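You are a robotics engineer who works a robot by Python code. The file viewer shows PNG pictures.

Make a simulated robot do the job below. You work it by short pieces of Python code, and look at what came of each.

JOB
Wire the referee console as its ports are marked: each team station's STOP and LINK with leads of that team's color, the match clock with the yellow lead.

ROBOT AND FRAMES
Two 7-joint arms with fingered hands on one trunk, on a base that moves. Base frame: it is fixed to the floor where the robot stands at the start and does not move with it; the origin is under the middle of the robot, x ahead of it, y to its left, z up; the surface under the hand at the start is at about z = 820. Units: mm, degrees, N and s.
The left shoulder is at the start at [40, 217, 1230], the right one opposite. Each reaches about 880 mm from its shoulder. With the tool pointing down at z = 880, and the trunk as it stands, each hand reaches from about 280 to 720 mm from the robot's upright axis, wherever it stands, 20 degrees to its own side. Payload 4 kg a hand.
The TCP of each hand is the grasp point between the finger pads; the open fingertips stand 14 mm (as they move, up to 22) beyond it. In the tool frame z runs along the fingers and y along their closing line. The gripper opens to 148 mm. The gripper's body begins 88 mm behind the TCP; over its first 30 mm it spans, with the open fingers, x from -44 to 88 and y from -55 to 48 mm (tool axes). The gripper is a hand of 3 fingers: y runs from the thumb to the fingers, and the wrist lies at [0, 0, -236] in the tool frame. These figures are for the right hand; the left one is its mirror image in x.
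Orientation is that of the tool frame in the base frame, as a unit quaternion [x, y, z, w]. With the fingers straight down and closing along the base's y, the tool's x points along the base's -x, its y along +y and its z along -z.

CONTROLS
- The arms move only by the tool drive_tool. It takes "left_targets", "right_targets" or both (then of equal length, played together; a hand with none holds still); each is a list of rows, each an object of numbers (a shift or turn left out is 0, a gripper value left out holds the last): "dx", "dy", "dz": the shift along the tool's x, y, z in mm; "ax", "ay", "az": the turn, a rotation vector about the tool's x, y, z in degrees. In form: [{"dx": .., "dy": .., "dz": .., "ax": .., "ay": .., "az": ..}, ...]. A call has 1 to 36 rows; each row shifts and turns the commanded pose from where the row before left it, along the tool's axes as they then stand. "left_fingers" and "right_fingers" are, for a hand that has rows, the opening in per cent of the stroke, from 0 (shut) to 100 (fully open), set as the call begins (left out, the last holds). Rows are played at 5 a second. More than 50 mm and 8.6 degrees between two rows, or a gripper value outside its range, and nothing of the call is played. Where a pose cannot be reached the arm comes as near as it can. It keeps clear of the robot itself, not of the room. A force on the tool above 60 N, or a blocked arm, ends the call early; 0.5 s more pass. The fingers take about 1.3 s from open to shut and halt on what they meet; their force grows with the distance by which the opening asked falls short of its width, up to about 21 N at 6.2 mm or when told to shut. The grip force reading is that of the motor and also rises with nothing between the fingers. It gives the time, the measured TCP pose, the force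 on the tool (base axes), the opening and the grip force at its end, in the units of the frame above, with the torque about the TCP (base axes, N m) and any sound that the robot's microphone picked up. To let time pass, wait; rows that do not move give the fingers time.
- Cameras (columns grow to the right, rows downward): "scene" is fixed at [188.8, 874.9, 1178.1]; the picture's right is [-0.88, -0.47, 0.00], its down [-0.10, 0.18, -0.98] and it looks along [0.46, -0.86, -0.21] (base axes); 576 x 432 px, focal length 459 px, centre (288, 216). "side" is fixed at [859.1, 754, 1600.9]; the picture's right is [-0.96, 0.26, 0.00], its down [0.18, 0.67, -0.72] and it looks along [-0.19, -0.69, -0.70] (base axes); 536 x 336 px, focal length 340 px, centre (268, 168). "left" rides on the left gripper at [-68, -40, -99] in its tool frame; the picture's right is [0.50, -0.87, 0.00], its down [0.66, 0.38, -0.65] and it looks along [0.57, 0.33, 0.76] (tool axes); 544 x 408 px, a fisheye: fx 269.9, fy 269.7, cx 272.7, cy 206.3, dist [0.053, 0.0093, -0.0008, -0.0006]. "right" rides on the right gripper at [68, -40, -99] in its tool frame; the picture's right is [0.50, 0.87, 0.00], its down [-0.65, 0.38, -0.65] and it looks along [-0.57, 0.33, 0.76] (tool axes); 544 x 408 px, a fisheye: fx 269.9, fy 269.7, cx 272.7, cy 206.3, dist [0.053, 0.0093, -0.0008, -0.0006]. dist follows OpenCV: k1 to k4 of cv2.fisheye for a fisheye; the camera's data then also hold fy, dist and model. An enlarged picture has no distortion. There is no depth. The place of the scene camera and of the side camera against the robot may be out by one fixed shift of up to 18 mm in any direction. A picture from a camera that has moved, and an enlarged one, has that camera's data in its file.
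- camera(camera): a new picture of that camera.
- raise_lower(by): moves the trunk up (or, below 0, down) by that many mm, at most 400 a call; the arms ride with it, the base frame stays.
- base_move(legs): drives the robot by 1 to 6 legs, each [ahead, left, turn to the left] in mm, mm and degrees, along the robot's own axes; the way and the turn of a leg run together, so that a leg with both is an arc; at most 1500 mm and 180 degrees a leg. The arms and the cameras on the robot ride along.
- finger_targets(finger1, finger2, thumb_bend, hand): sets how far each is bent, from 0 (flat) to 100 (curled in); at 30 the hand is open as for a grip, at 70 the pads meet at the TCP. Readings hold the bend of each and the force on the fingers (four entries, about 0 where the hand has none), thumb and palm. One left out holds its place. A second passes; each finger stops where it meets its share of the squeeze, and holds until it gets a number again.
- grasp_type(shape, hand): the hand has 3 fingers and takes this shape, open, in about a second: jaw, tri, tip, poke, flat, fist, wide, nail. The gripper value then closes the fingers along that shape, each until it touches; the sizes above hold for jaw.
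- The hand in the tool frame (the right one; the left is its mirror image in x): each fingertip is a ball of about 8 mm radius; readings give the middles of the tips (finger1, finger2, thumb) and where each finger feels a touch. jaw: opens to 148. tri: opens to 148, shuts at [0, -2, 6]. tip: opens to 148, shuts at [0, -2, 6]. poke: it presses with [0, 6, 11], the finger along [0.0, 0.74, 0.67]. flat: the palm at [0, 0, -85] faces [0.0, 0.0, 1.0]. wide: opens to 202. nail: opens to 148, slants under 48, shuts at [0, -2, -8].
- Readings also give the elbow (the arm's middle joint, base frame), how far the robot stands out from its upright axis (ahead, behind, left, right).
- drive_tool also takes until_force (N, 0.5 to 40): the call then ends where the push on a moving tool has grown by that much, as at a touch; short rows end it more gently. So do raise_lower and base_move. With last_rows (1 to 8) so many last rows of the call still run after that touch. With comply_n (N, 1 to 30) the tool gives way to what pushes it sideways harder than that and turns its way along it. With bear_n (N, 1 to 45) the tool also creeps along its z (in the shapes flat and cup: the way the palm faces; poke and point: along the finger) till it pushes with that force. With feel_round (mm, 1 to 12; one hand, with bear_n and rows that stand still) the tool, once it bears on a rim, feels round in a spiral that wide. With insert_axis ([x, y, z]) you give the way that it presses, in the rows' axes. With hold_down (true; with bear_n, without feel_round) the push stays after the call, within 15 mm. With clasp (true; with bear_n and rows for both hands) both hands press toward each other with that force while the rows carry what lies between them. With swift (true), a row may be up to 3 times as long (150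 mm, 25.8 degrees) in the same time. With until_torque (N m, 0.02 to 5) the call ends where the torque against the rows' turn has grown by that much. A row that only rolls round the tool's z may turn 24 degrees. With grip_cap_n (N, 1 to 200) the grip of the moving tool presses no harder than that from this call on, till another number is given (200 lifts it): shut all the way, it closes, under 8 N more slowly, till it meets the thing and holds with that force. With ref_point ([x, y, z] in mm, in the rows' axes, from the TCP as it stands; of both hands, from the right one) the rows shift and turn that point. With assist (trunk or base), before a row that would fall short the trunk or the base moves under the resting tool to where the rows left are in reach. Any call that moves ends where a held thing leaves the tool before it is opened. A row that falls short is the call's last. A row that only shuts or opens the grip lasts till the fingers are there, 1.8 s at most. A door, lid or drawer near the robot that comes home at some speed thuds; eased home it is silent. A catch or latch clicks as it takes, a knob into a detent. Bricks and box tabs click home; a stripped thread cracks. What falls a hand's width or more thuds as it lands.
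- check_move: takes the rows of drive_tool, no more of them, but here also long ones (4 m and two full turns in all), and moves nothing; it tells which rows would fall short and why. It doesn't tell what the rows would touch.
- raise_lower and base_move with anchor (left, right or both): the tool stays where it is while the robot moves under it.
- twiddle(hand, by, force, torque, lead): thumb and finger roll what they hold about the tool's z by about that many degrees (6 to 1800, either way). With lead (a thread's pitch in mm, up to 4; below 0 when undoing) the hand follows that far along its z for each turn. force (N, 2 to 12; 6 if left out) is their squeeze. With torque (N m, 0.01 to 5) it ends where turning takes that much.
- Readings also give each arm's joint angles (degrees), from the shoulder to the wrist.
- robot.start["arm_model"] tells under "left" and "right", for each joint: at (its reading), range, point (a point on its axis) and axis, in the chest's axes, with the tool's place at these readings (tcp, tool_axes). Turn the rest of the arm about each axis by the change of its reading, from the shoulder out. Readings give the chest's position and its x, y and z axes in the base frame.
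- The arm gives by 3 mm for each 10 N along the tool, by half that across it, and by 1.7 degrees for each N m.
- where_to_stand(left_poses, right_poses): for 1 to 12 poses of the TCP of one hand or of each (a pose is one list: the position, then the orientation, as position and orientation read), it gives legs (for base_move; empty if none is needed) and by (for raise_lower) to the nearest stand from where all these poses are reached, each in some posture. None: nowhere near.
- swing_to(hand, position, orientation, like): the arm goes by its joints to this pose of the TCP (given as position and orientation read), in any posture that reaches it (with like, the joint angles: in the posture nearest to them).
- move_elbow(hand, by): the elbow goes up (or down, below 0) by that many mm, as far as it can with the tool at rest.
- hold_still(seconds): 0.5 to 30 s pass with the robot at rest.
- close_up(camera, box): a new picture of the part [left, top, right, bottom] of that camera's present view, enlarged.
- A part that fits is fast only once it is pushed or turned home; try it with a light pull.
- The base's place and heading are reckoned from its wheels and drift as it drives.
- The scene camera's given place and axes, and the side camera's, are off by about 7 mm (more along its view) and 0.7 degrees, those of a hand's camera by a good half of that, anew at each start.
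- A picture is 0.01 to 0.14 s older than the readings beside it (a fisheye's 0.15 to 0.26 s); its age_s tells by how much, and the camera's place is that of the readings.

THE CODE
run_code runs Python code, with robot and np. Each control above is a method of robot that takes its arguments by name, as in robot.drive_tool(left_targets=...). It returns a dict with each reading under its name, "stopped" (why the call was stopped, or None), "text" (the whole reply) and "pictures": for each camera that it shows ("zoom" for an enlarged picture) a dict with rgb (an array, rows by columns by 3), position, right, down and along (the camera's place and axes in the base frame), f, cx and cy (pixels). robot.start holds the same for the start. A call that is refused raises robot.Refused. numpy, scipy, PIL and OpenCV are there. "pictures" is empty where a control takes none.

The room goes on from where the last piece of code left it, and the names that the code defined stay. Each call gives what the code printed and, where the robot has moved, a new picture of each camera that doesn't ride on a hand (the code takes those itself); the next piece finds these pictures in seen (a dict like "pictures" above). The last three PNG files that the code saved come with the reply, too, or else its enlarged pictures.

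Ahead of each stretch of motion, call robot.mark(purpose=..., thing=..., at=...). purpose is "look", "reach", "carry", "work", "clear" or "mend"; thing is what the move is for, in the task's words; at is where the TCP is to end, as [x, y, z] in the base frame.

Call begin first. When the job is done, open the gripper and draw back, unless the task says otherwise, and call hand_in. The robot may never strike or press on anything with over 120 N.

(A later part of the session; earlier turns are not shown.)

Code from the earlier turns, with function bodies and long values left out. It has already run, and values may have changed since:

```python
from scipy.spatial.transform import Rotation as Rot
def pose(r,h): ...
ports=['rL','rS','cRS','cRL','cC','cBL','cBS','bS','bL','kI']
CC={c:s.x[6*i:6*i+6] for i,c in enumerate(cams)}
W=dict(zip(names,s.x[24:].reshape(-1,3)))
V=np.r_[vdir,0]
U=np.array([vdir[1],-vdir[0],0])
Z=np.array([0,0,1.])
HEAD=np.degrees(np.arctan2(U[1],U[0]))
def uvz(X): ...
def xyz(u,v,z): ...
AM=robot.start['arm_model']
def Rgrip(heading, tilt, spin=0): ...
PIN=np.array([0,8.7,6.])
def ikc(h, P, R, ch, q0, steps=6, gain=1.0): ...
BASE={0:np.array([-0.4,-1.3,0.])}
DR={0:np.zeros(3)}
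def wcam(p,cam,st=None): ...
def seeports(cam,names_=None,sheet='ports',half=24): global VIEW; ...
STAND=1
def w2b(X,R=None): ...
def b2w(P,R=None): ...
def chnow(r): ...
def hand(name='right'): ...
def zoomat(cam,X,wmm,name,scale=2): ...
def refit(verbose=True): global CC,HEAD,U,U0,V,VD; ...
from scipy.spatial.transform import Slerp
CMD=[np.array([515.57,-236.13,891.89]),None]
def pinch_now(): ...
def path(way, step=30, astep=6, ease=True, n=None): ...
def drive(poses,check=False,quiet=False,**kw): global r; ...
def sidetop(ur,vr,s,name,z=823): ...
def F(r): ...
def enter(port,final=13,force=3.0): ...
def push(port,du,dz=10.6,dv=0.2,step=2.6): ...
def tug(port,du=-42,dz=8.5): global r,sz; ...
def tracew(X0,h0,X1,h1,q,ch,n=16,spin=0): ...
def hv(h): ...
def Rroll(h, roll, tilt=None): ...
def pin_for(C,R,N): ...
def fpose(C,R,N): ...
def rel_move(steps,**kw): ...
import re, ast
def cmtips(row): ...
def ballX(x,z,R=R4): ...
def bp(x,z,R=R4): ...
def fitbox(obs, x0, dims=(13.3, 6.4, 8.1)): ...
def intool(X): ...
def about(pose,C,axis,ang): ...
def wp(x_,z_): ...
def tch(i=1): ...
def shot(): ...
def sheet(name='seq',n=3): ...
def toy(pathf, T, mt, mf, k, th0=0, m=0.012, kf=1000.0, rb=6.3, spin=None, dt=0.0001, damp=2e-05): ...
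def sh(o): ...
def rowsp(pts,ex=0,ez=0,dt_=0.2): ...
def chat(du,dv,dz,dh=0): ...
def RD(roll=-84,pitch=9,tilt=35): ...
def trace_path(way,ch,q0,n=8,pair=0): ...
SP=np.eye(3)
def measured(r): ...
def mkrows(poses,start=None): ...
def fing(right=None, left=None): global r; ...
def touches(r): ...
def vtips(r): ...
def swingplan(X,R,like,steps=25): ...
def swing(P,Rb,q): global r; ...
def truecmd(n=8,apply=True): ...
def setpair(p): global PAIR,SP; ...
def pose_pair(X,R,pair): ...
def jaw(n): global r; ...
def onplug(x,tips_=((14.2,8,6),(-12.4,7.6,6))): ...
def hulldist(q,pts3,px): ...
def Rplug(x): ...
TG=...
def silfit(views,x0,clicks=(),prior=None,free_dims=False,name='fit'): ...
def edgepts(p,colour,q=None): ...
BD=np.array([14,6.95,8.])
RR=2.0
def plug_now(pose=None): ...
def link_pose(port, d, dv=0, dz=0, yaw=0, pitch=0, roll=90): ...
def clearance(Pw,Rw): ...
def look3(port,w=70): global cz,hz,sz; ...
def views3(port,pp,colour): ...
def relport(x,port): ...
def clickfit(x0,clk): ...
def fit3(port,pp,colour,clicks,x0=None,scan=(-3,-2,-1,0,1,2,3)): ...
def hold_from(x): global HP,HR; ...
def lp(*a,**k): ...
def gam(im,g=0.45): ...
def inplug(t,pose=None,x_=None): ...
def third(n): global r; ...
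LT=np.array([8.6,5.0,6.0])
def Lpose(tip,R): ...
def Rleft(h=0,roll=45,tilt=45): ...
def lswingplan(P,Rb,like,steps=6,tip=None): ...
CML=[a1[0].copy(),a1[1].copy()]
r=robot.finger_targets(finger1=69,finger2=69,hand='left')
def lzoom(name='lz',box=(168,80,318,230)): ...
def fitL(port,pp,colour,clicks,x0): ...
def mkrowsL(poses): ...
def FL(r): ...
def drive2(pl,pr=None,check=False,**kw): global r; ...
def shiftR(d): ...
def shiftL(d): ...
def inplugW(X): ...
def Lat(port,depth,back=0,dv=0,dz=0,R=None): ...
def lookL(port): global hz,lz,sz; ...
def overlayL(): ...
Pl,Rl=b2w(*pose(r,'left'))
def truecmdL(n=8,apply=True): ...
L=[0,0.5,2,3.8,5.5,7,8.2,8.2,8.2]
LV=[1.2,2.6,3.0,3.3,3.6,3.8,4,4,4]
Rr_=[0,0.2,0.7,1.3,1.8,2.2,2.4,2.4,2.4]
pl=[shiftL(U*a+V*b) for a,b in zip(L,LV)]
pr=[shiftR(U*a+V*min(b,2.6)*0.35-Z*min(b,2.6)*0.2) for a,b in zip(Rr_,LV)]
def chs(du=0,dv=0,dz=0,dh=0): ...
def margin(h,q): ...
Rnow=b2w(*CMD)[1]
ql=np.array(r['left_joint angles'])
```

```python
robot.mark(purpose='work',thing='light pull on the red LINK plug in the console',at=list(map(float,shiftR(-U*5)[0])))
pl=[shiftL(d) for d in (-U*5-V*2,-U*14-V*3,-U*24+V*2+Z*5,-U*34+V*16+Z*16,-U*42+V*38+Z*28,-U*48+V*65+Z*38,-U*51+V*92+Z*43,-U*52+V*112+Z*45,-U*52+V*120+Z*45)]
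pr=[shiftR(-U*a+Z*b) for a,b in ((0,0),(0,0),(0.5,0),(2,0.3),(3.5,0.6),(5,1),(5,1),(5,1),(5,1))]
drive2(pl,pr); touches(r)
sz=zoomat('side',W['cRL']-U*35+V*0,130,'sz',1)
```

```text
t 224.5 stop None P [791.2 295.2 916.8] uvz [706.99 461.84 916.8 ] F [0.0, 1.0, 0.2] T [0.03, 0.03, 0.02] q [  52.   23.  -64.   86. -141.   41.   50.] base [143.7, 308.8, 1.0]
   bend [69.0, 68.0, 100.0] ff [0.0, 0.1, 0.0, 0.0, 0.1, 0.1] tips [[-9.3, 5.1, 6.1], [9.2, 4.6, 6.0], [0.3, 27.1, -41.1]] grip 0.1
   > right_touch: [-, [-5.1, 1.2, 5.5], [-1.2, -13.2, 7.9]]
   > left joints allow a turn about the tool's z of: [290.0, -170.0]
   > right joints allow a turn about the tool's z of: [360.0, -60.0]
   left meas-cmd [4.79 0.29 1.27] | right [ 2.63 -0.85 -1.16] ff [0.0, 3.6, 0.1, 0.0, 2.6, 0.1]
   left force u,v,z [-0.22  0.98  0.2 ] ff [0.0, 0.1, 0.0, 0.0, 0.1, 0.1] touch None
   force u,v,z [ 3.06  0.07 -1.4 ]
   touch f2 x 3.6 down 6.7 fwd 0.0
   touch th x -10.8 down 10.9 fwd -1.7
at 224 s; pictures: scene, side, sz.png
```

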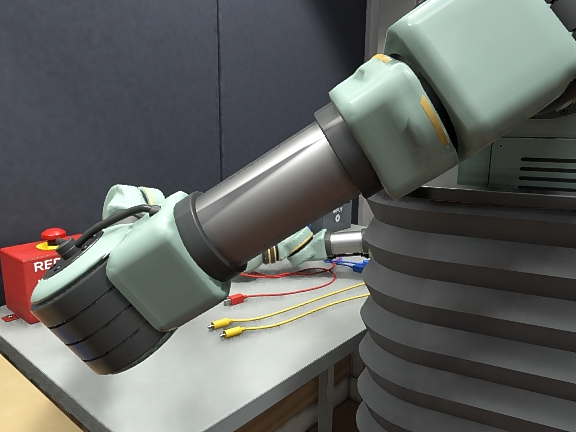

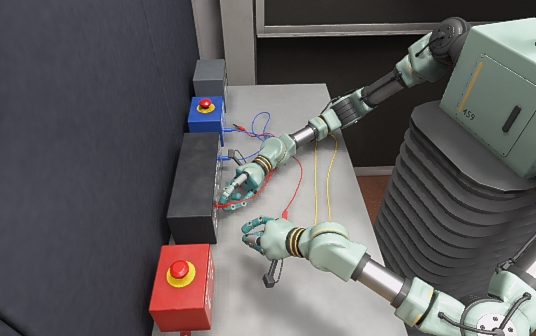

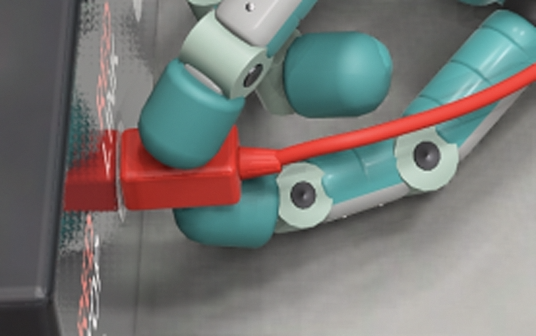

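```python
robot.mark(purpose='clear',thing='red LINK plug in the console',at=list(map(float,shiftR(xyz(-45,-55,70))[0])))
jaw(64.5)
rel_move([xyz(*d) for d in ((0,-2,3),(-3,-10,4.5),(-9,-24,7.5),(-17,-38,18),(-30,-49,40),(-45,-55,66))]); touches(r)
truecmdL()
m1=sidetop((480,800),(-60,480),2,'m1'); sz=zoomat('side',xyz(602,332,828),90,'sz')
```

```text
t 225.9 bend [97.0, 64.0, 34.0] ff [0.1, 0.1, 0.0, 0.0, 0.4, 0.0] tips [[17.4, 6.2, 6.6], [-16.7, 9.5, 7.8]]
   touch th x -9.9 down 11.0 fwd -1.2
t 227.8 stop None P [757.6  91.3 925.7] uvz [719.02 255.54 925.7 ] F [-0.5, 0.6, 0.1] T [0.02, 0.0, -0.02] q [ 23.  47. -38.  93. -52.  10. -95.] base [143.7, 308.8, 1.0]
   bend [97.0, 64.0, 34.0] ff [0.0, 0.1, 0.0, 0.0, 0.1, 0.0] tips [[-17.7, -10.1, -40.7], [-16.7, 9.5, 5.7], [0.1, -19.2, 7.8]] grip 0.0
   > right joints allow a turn about the tool's z of: [360.0, -90.0]
   pinch uvz [717.01 255.78 927.03] meas-cmd [-0.63 -0.61 -2.2 ] rot [-0.05  0.05 -0.09]
   true left cmd - CML [1.4  0.36 0.49] sd 0.25
at 228 s; pictures: scene, side, m1.png, sz.png
```

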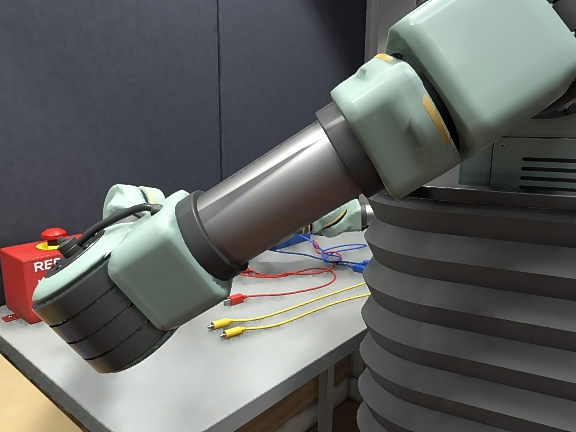

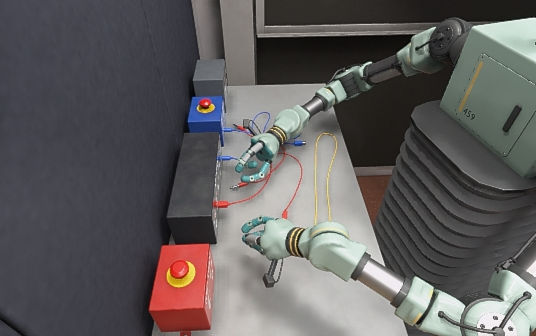

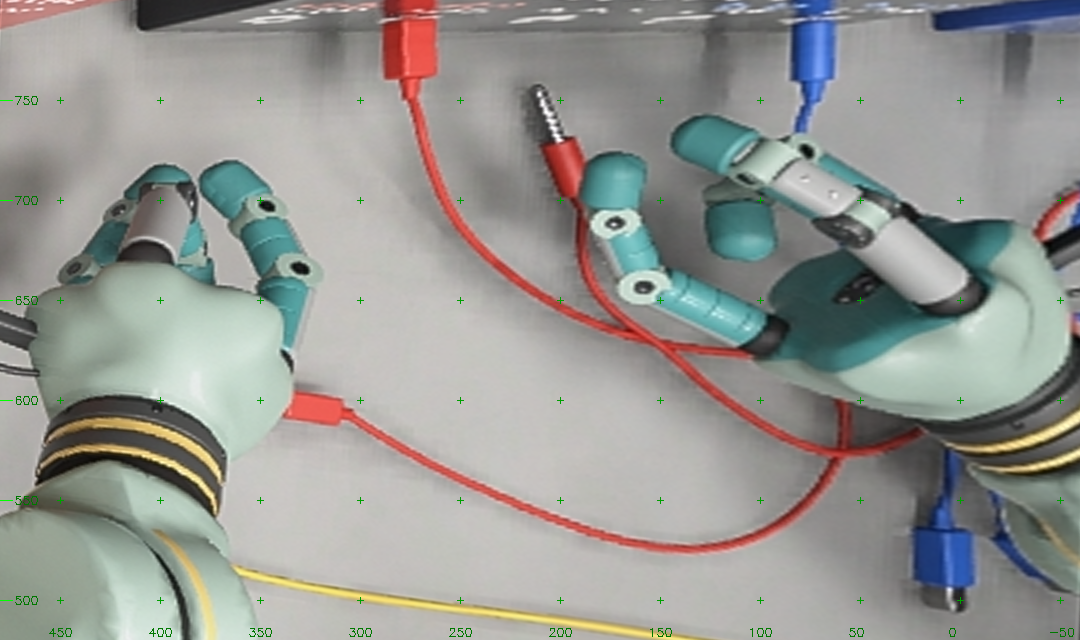

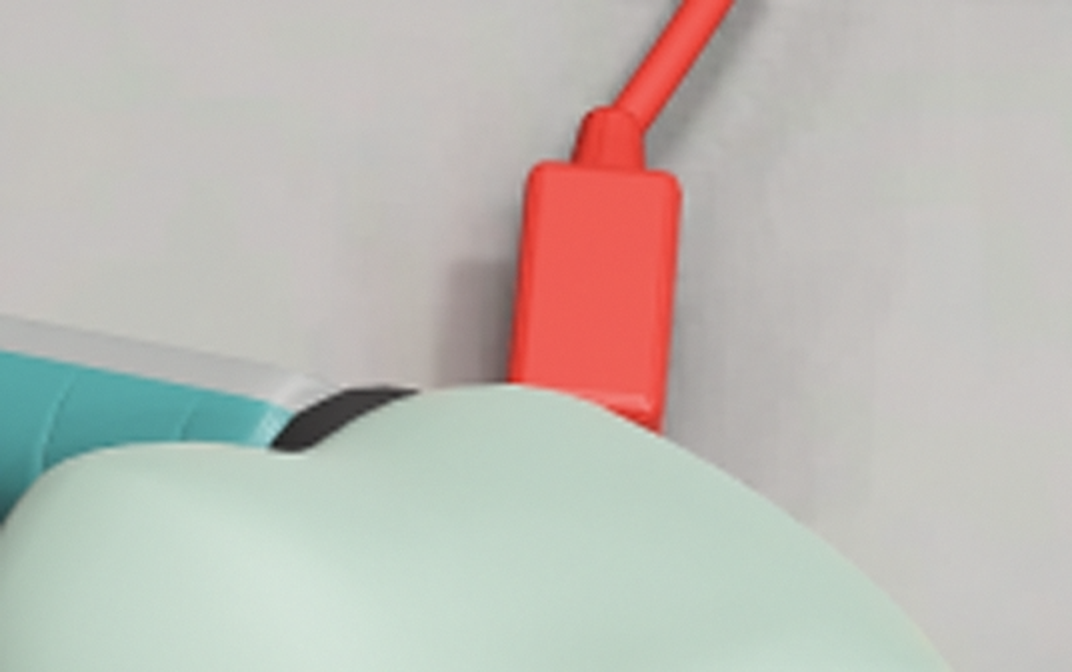

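```python
cz=zoomat('scene',xyz(598,330,828),80,'cz')
qs,qc=wcam(sz,'side'),wcam(cz,'scene')
xr=silfit([(qc,edgepts(cz,'red')),(qs,edgepts(sz,'red'))],np.r_[597,325,827.8,82,0,0],prior=lambda y:[(y[2]-827.8)/0.5,y[4]/0.5,y[5]/0.5])
hR=xr[3]; aR=hv(hR); G=xyz(xr[0],xr[1],830.5)-aR*2; RG=Rroll(hR-8,-4)
HOV=G-aR*14+Z*42
sp=swingplan(HOV-V*125,RG,[60,59,-90,106,-118,41,-140],steps=3)
```

```text
centre [596.2 326.1 827.5] head 80.9 pitch 0.1 roll 0.3 sd [0.  0.1 0.  0.2 0.3 0.2] n [129, 98] rms 0.36 
q [  70.   67.  -94.  112. -113.   43. -147.] 0.2 elbow [ 392. -154. 1168.]
   pinch [714. 253. 931.] cam [699. 135. 993.] elbow [339. -96. 997.]
   pinch [691. 282. 939.] cam [ 683.  177. 1021.] elbow [ 357. -101. 1018.]
   pinch [667. 299. 938.] cam [ 659.  210. 1038.] elbow [ 372. -107. 1039.]
   pinch [646. 304. 931.] cam [ 631.  233. 1043.] elbow [ 384. -113. 1062.]
   pinch [627. 297. 919.] cam [ 602.  244. 1040.] elbow [ 392. -120. 1084.]
   pinch [613. 280. 905.] cam [ 575.  244. 1029.] elbow [ 397. -128. 1107.]
   pinch [603. 254. 892.] cam [ 551.  234. 1014.] elbow [ 399. -136. 1129.]
   pinch [597. 222. 881.] cam [531. 215. 997.] elbow [ 397. -145. 1149.]
   pinch [594. 185. 873.] cam [514. 187. 981.] elbow [ 392. -154. 1168.]
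at 228 s; pictures: cz.png, fit.png
```

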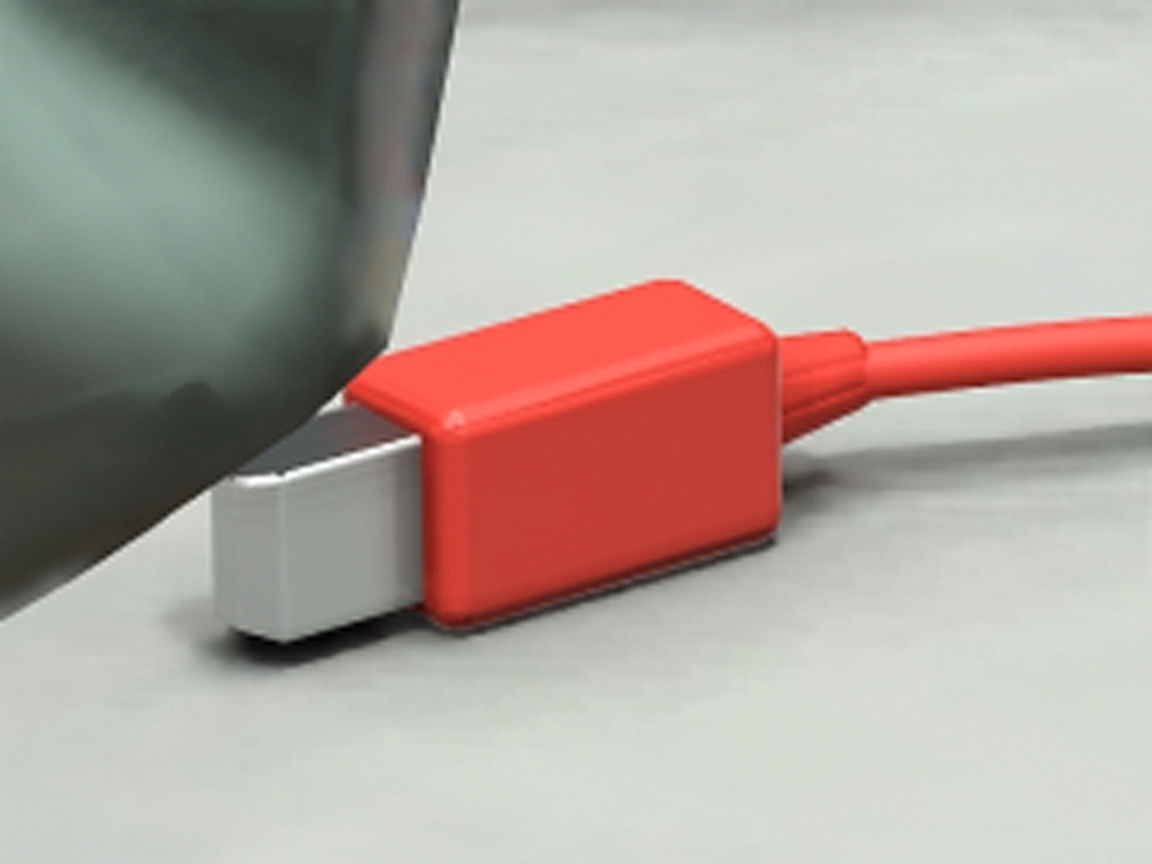

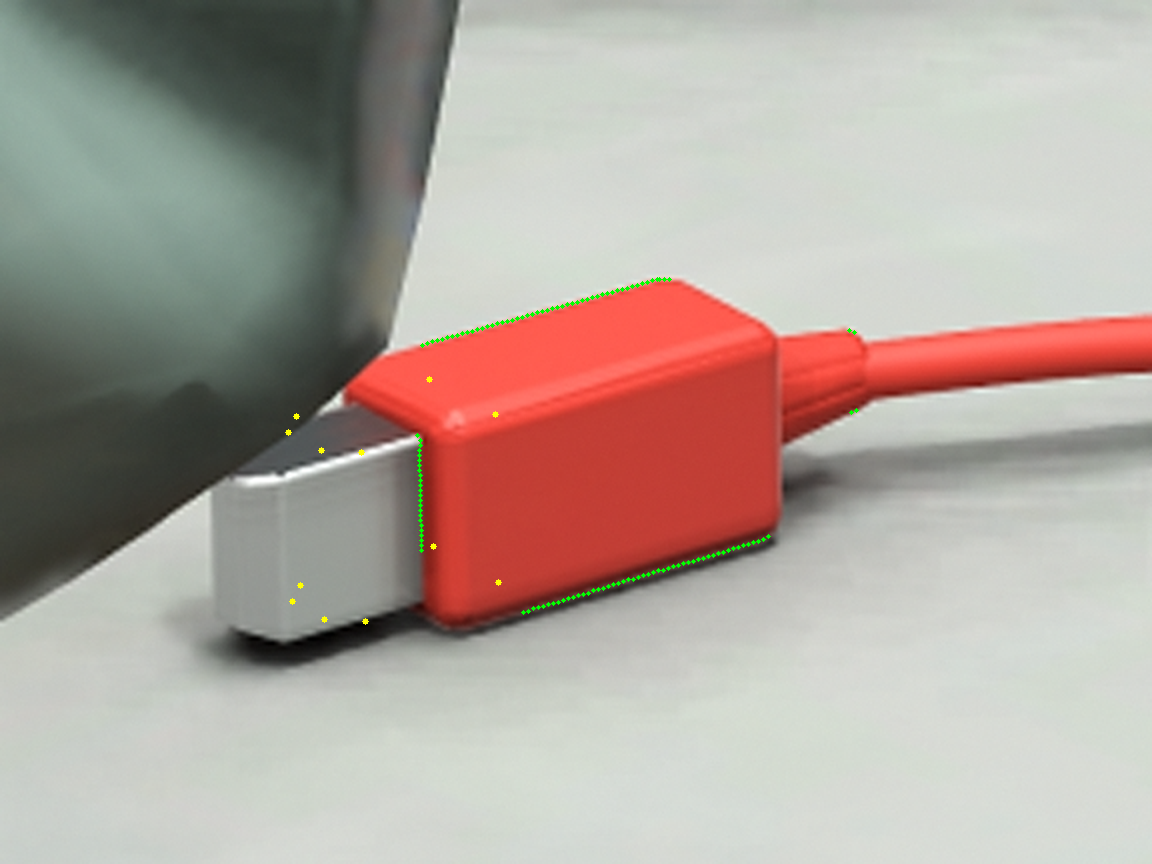

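```python
def sidestep(du,dv,dh=0):
    global r,STAND
    h=np.radians(r['robot x, y, heading'][2]); d=w2b(xyz(du,dv,0))-w2b(xyz(0,0,0)); leg=[float(d[0]*np.cos(h)+d[1]*np.sin(h)),float(-d[0]*np.sin(h)+d[1]*np.cos(h)),float(dh)]
    c0,R0=chnow(r); b0_=np.array(r['robot x, y, heading'])
    r=robot.base_move(legs=[leg]); b1=np.array(r['robot x, y, heading']); print('leg',np.round(leg,1),'stopped',r['stopped'],'base',b1,'t',r['time'])
    d_old=DR[STAND].copy(); Xb=b2w(np.r_[b1[:2],0])
    STAND+=1; BASE[STAND]=b1; DR[STAND]=np.r_[Xb[:2]-b1[:2],d_old[2]]
    Rz=Rot.from_euler('z',b1[2]-b0_[2],degrees=True).as_matrix()
    for C in (CMD,CML): C[:]=[Rz@(C[0]-np.r_[b0_[:2],0])+np.r_[b1[:2],0],Rz@C[1]]
    print('meas-cmd right',measured(r)[0]-CMD[0],np.degrees(Rot.from_matrix(measured(r)[1]@CMD[1].T).as_rotvec()),'left',pose(r,'left')[0]-CML[0])
robot.mark(purpose='reach',thing='free plug of the red LINK lead',at=list(map(float,w2b(G-RG@PIN))))
sidestep(-2,125)
truecmd(); truecmdL()
seeports('right',half=34,sheet='pr'); seeports('left',half=34,sheet='pl'); pf=hand()
```

```text
leg [ 27.2 122.    0. ] stopped None base [170.1 440.2   0.8] t 229.9
meas-cmd right [ 1.28 -2.91 -2.42] [-0.04  0.09  0.28] left [ 3.44 -0.46 -0.02]
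   true cmd - CMD [ 1.26 -1.9  -1.1 ] sd 0.28
   true left cmd - CML [ 3.66 -0.59  0.9 ] sd 0.25
right [('rL', [-18.72, 8.24], (87, 11.16)), ('rS', [-12.24, 7.56], (90, 11.18)), ('cRS', [-1.21, 6.48], (90, 11.4))]
left [('rL', [6.77, 4.73], (90, 11.5)), ('rS', [10.09, 5.16], (90, 11.49)), ('cRS', [16.39, 5.97], (72, 11.66))]
at 230 s; pictures: scene, side, pr.png, pl.png, right.png
```

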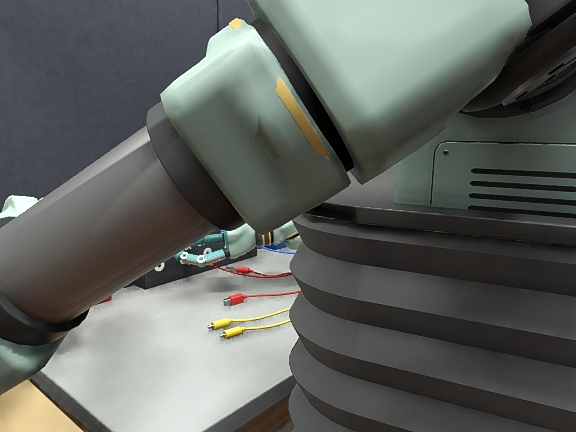

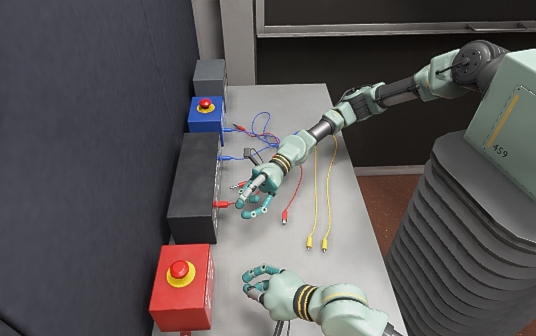

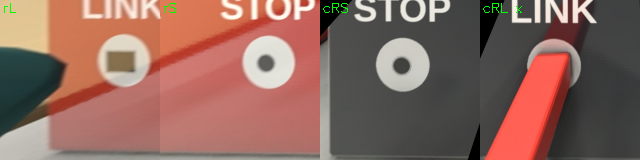

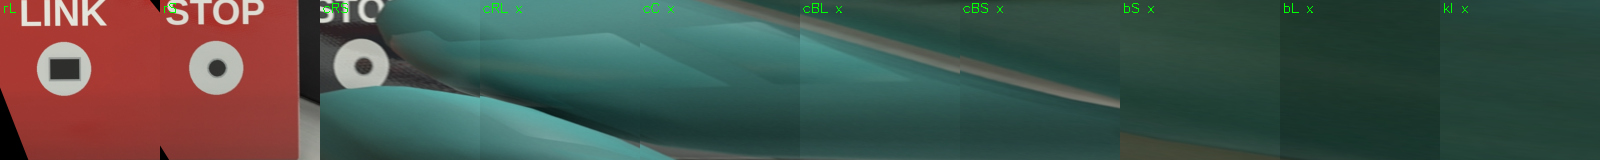

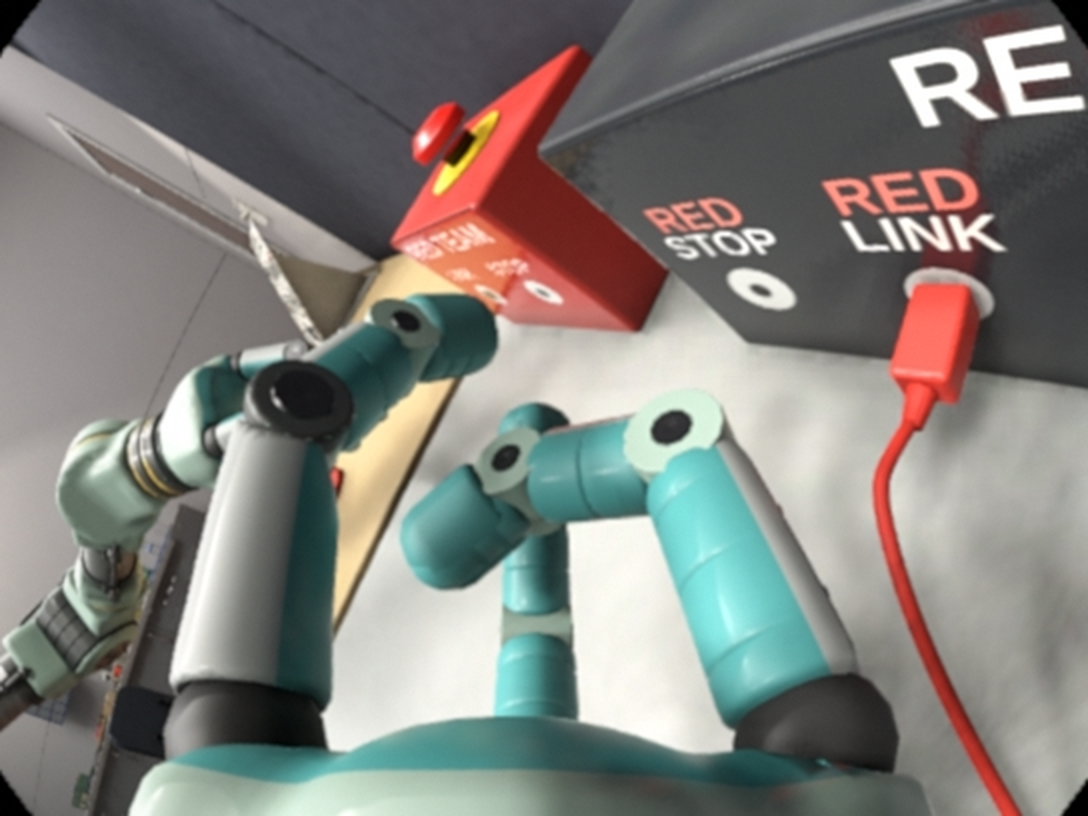

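```python
refit(); print({k:uvz(W[k]).round(1).tolist() for k in ports}); print('left',CC['left'],[VD[v].round(2).tolist() for v in sorted(VD)[-2:]])
print('base uv',uvz(b2w(np.r_[r['robot x, y, heading'][:2],0])))
cz=zoomat('scene',xyz(598,330,828),80,'cz'); sz=zoomat('side',xyz(598,332,828),90,'sz')
qs,qc=wcam(sz,'side'),wcam(cz,'scene')
xr=silfit([(qc,edgepts(cz,'red')),(qs,edgepts(sz,'red'))],np.r_[597.2,332,827.8,81,0,0],prior=lambda y:[(y[2]-827.8)/0.5,y[4]/0.5,y[5]/0.5])
print('tips L',uvz(b2w(*CML)[0]+b2w(*CML)[1]@LT),'pinch',uvz(pinch_now()[0]))
```

```text
rms 0.46 right [ 2.24 -0.21 -2.55  0.07  0.21  0.43] scene [ 3.99 13.51  4.6   0.01  0.27 -0.52] side [ 0.27  1.83  4.06  0.12 -0.03  0.24]
drift [ -6.95 -15.99   0.06] U0 784.73 head -12.78 portz 864.43 last view [-0.14 -0.19 -0.3   0.04 -0.07  0.02]
{'rL': [784.7, 590.0, 864.4], 'rS': [784.7, 520.3, 864.4], 'cRS': [784.7, 374.1, 864.4], 'cRL': [784.7, 310.3, 864.4], 'cC': [784.7, 246.5, 864.4], 'cBL': [784.7, 182.9, 864.4], 'cBS': [784.7, 119.1, 864.4], 'bS': [784.7, -27.2, 864.4], 'bL': [784.7, -97.0, 864.4], 'kI': [784.7, -271.3, 864.4]}
left [ 3.99 -2.63 -0.67  0.05  0.03  0.53] [[-0.23, -0.21, -0.64, 0.02, -0.06, -0.02], [-0.14, -0.19, -0.3, 0.04, -0.07, 0.02]]
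base uv [ 65.29 449.79   0.  ]
centre [597.9 332.  828.3] head 81.1 pitch -0.1 roll 0.1 sd [0.  0.1 0.  0.2 0.2 0.2] n [187, 155] rms 0.37 
tips L [701.09 566.09 917.51] pinch [712.19 381.88 928.14]
at 230 s; pictures: cz.png, sz.png, fit.png
```

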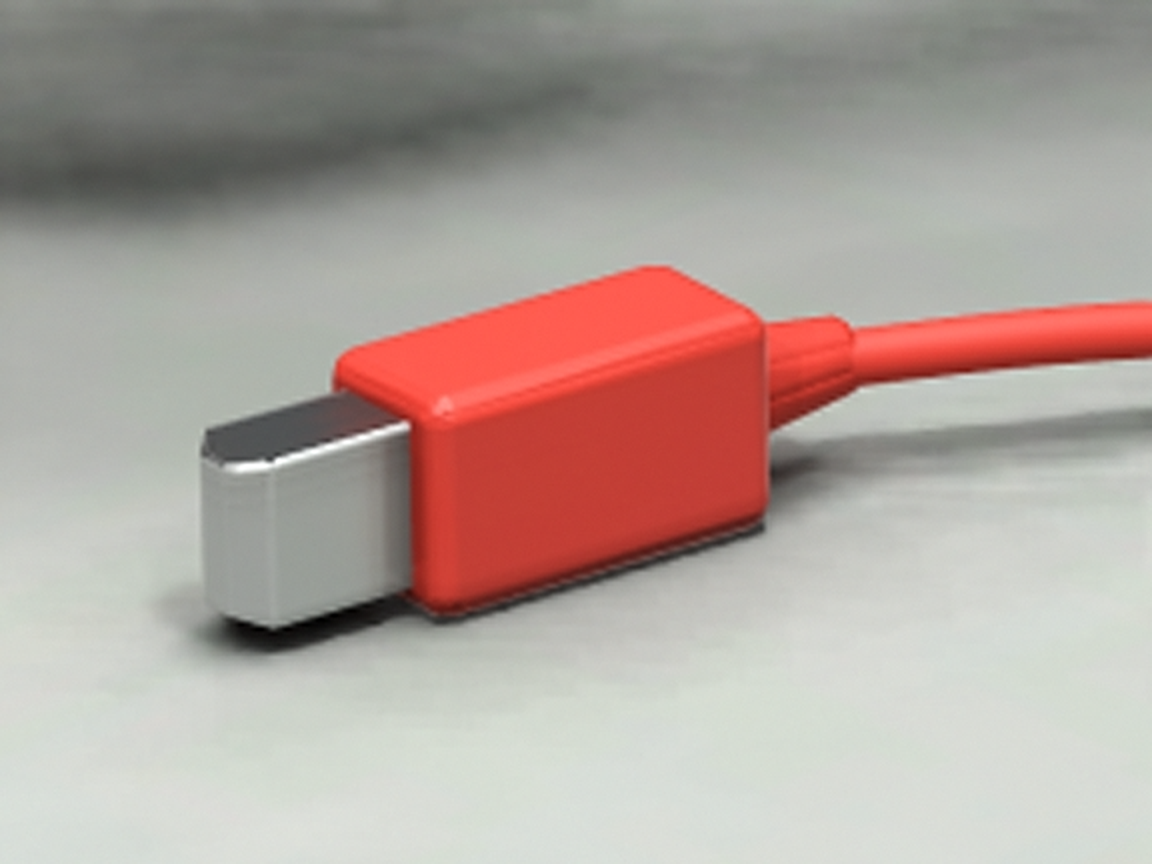

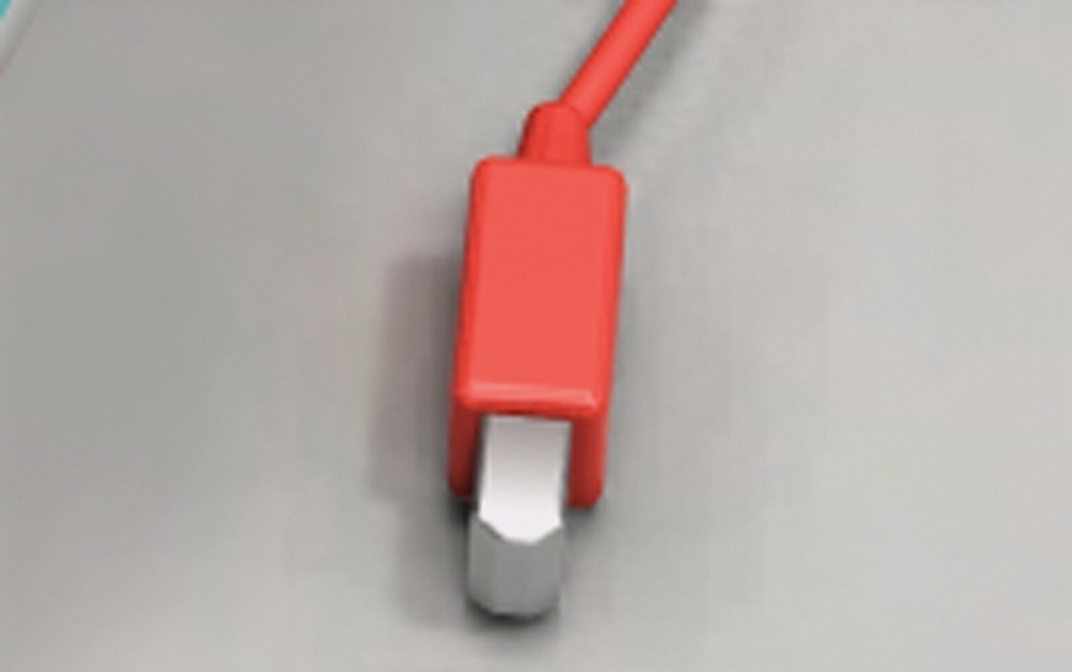

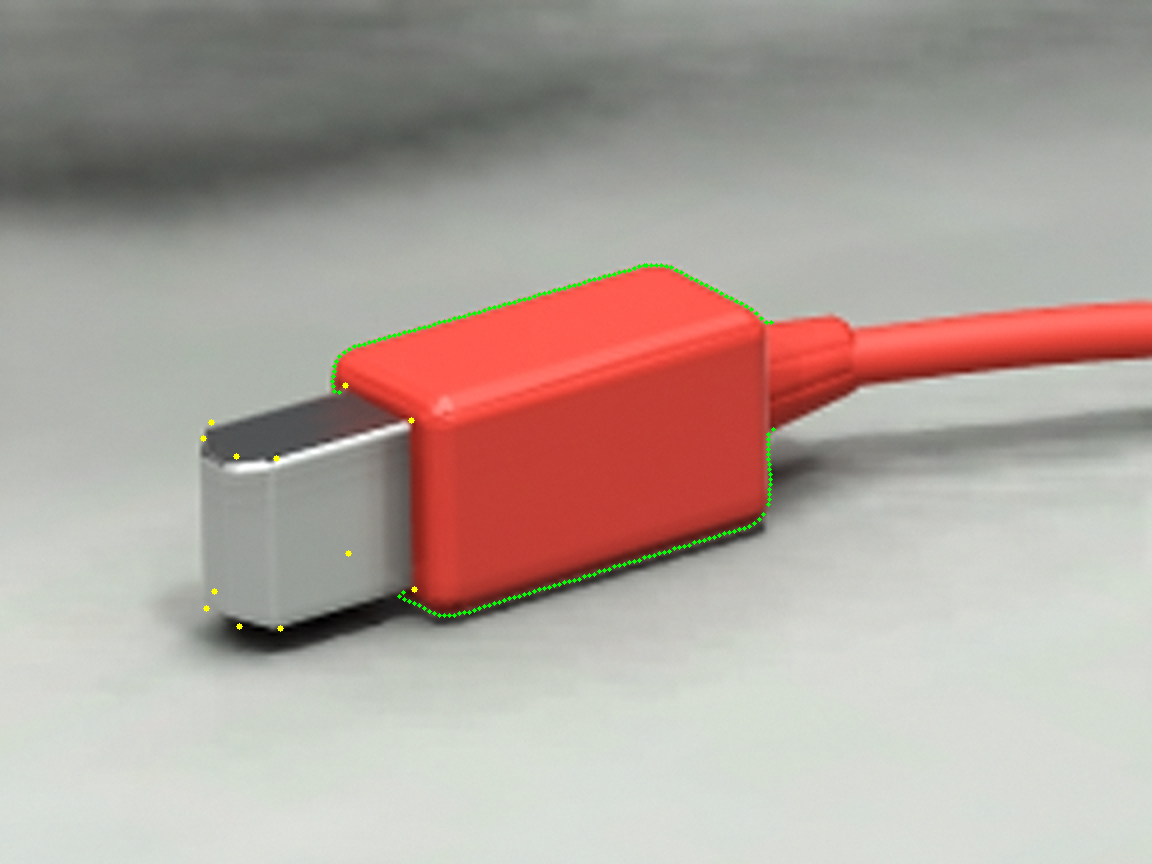

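```python
hR=xr[3]; aR=hv(hR); nL=np.cross(Z,aR); G=xyz(xr[0],xr[1],831.0)-aR*2; RG=Rroll(hR-8,-4)
HOV=G-aR*12+Z*34
X0,R0=pinch_now()
ps=path([(HOV,RG)],step=30,astep=7.5)
print(len(ps)); drive(ps,check=True)
for p_ in ps[::3]: 
    Pw,Rw=b2w(*p_); print(uvz(Pw+Rw@PIN).round(),clearance(Pw,Rw),uvz(Pw+Rw@SP.T@np.array([68,-40,-99])).round())
```

```text
22
check: every row is in reach
right fingertips at the last pose, as now bent (base frame): [[639.0, 163.0, 896.0], [672.0, 184.0, 865.0], [644.0, 202.0, 862.0]]
[709. 380. 927.] {'PIP': 68.4, 'DIP': 76.5, 'MCP': 78.5, 'palm': 71.9, 'wrist': 78.5} [697. 264. 993.]
[697. 373. 920.] {'PIP': 60.1, 'DIP': 68.8, 'MCP': 73.1, 'palm': 69.4, 'wrist': 84.2} [ 689.  267. 1002.]
[680. 364. 911.] {'PIP': 53.0, 'DIP': 60.6, 'MCP': 70.9, 'palm': 71.0, 'wrist': 98.8} [ 674.  276. 1012.]
[661. 354. 900.] {'PIP': 50.2, 'DIP': 54.1, 'MCP': 74.6, 'palm': 78.3, 'wrist': 122.4} [ 648.  289. 1017.]
[641. 343. 889.] {'PIP': 52.1, 'DIP': 49.9, 'MCP': 83.2, 'palm': 89.3, 'wrist': 149.4} [ 613.  304. 1015.]
[622. 333. 879.] {'PIP': 56.6, 'DIP': 47.5, 'MCP': 93.1, 'palm': 100.1, 'wrist': 172.5} [ 575.  315. 1004.]
[607. 324. 871.] {'PIP': 61.1, 'DIP': 45.8, 'MCP': 101.0, 'palm': 107.4, 'wrist': 186.9} [541. 320. 988.]
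[596. 318. 865.] {'PIP': 63.9, 'DIP': 44.5, 'MCP': 105.3, 'palm': 110.7, 'wrist': 193.0} [516. 320. 973.]
at 230 s; pictures: scene, side
```

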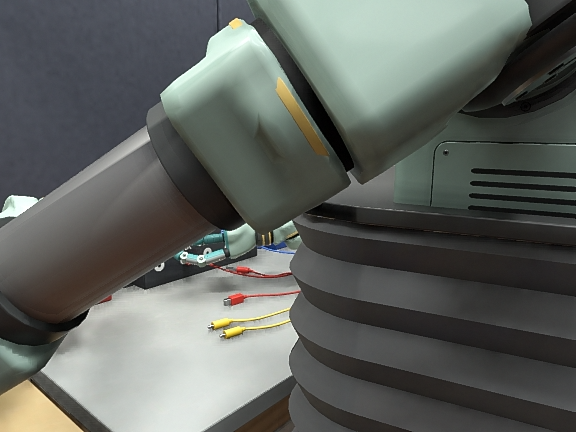

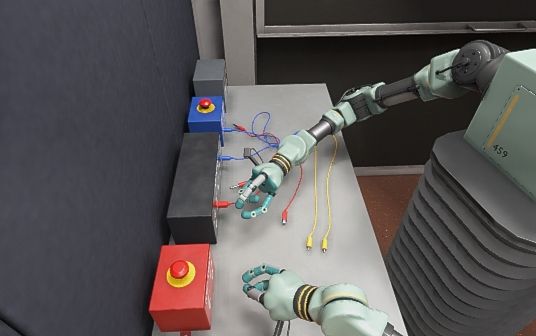

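```python
drive(ps,right_fingers=9.7); print(vtips(r).tolist())
r=robot.finger_targets(finger1=100,finger2=62,hand='right'); print(r['time'],r['right_bend'],vtips(r).tolist())
seeports('right',half=34,sheet='pr'); pf=hand(); hz=zoomat('right',xyz(*xr[:3]),90,'hz')
```

```text
t 235.0 stop None P [660.2 196.5 877.2] uvz [600.39 337.65 877.2 ] F [-0.7, -0.7, 0.4] T [0.03, 0.03, 0.03] q [  46.   63.  -63.  111. -120.   58. -155.] base [170.1, 440.2, 0.8]
   bend [66.0, 66.0, 66.0] ff [0.0, 0.1, 0.0, 0.0, 0.0, 0.0] tips [[13.3, 7.0, 6.3], [-13.3, 7.7, 5.6], [-0.2, -15.0, 5.5]] grip 0.1
   > right joints allow a turn about the tool's z of: [360.0, -20.0]
   pinch uvz [597.29 316.74 867.01] meas-cmd [ 1.13 -1.71  2.  ] rot [-0.16 -0.09  0.47]
[[-0.6, -15.0, 6.3], [13.3, 7.7, 5.6], [-12.9, 7.7, 5.5]]
236.4 [89.0, 62.0, 66.0] [[-0.1, 21.0, -22.6], [20.0, 11.3, 6.2], [-12.9, 7.7, 5.5]]
right [('rL', [1.82, -0.01], (90, 12.27)), ('rS', [1.25, -0.09], (90, 12.18)), ('cRS', [0.48, -0.31], (90, 12.16)), ('cC', [0.13, -0.51], (68, 12.1))]
at 236 s; pictures: scene, side, pr.png, right.png, hz.png
```

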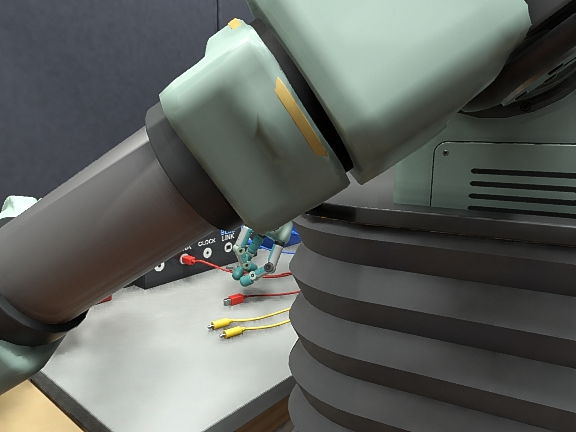

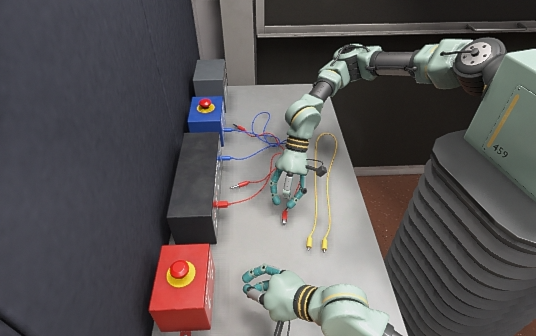

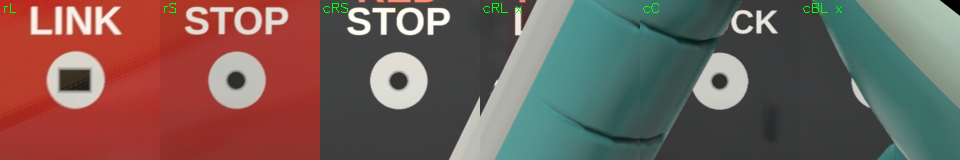

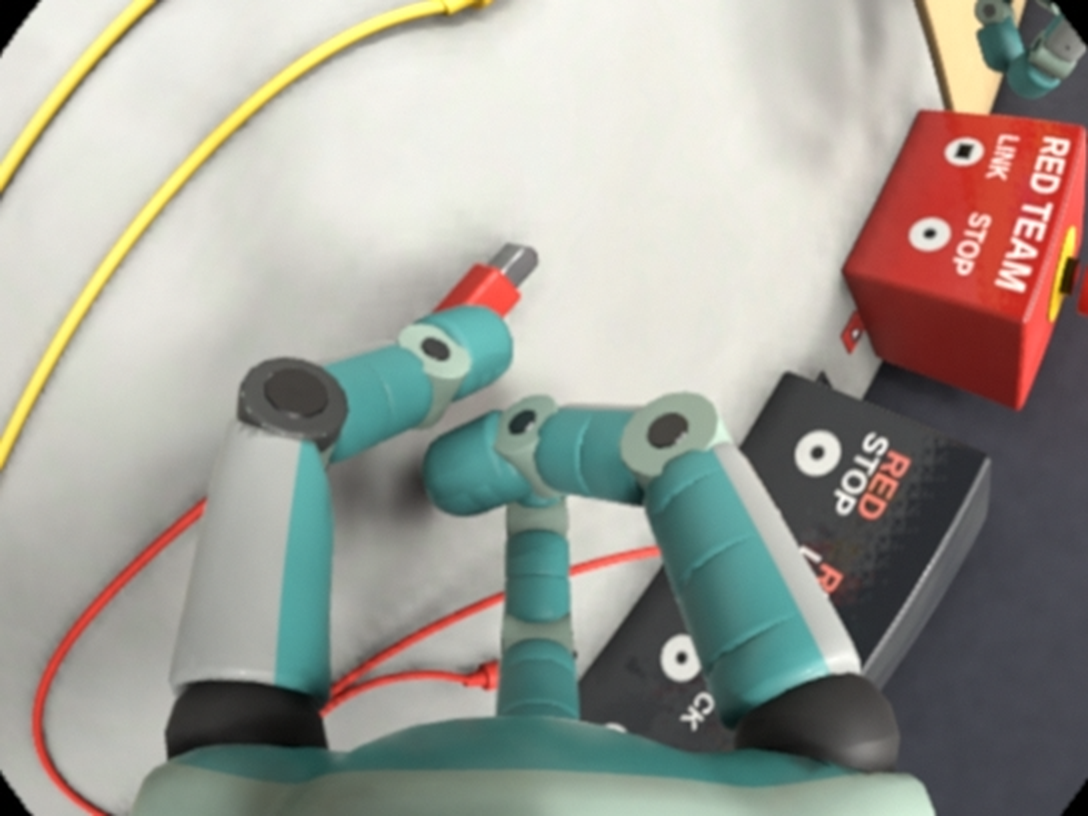

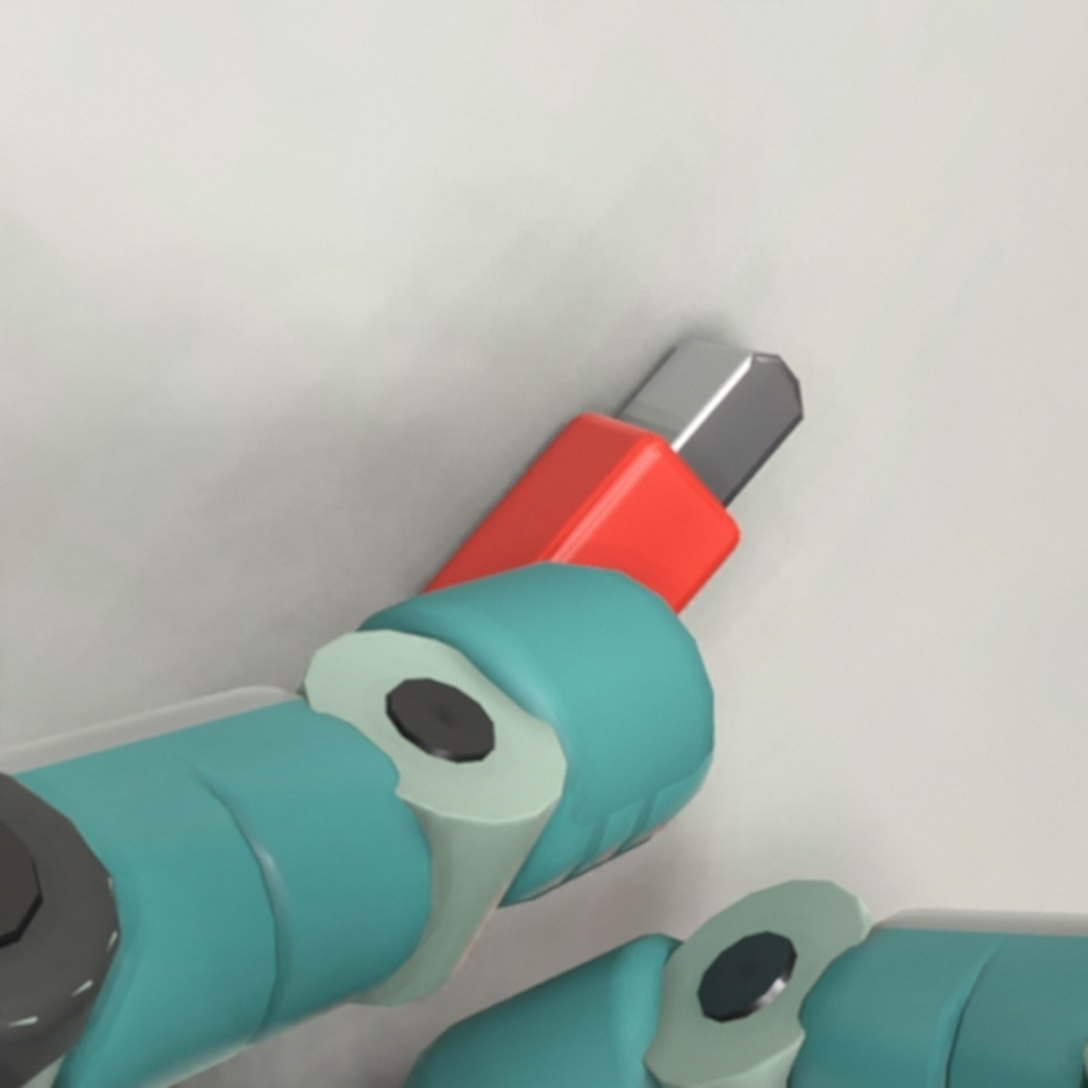

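```python
refit(); print(np.round(TG,1).tolist(),BD,RR,PIN)
qh=wcam(hz,'right')
ck=[(qh,(14,4,6),(675,450),0.2),(qh,(14,-4,6),(724,503),0.2),(qh,(24.3,4,6),(753,353),0.3),(qh,(24.3,-4,6),(803,415),0.3)]
xh=silfit([(qh,edgepts(hz,'red',qh))],np.r_[598,332,828,81,0,0],clicks=ck,prior=lambda y:[(y[2]-828.2)/0.3,y[4]/0.3,y[5]/0.3])
sz=zoomat('side',xyz(598,332,828),90,None); qs=wcam(sz,'side'); cz=zoomat('scene',xyz(598,330,828),80,None); qc=wcam(cz,'scene')
xr=silfit([(qc,edgepts(cz,'red')),(qs,edgepts(sz,'red'))],xr,prior=lambda y:[(y[2]-828)/0.5,y[4]/0.5,y[5]/0.5],name=None)
print('cmd pinch',uvz(pinch_now()[0]),'meas',uvz(b2w(*measured(r))[0]+b2w(*measured(r))[1]@PIN)); print(r['right_bend'])
```

```text
rms 0.45 right [ 2.38 -0.33 -2.52  0.    0.15  0.41] scene [ 3.67 14.    3.53  0.04  0.26 -0.48] side [ 0.07  1.75  2.6   0.1  -0.05  0.27]
drift [ -5.4  -14.76  -0.03] U0 785.4 head -12.79 portz 864.48 last view [ 0.25  0.08  0.09 -0.05 -0.01 -0.02]
[[14.0, 4.0, 6.0], [14.0, -4.0, 6.0], [14.0, 4.0, -6.0], [14.0, -4.0, -6.0], [24.6, 4.0, 6.0], [24.6, -4.0, 6.0], [24.6, 4.0, -6.0], [24.6, -4.0, -6.0], [26.5, 2.0, 6.0], [26.5, -2.0, 6.0], [26.5, 2.0, -6.0], [26.5, -2.0, -6.0]] [14.    6.95  8.  ] 2.0 [0.  8.7 6. ]
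centre [598.4 332.3 828.2] head 81.0 pitch 0.0 roll -0.0 sd [0.1 0.1 0.3 0.3 0.3 0.3] n [84] rms 0.51 
centre [598.4 332.6 828.1] head 81.0 pitch -0.0 roll 0.4 sd [0.  0.1 0.  0.2 0.2 0.3] n [188, 156] rms 0.35 
cmd pinch [596.71 319.06 865.  ] meas [598.24 317.58 867.12]
[89.0, 62.0, 66.0]
at 236 s; pictures: fit.png
```

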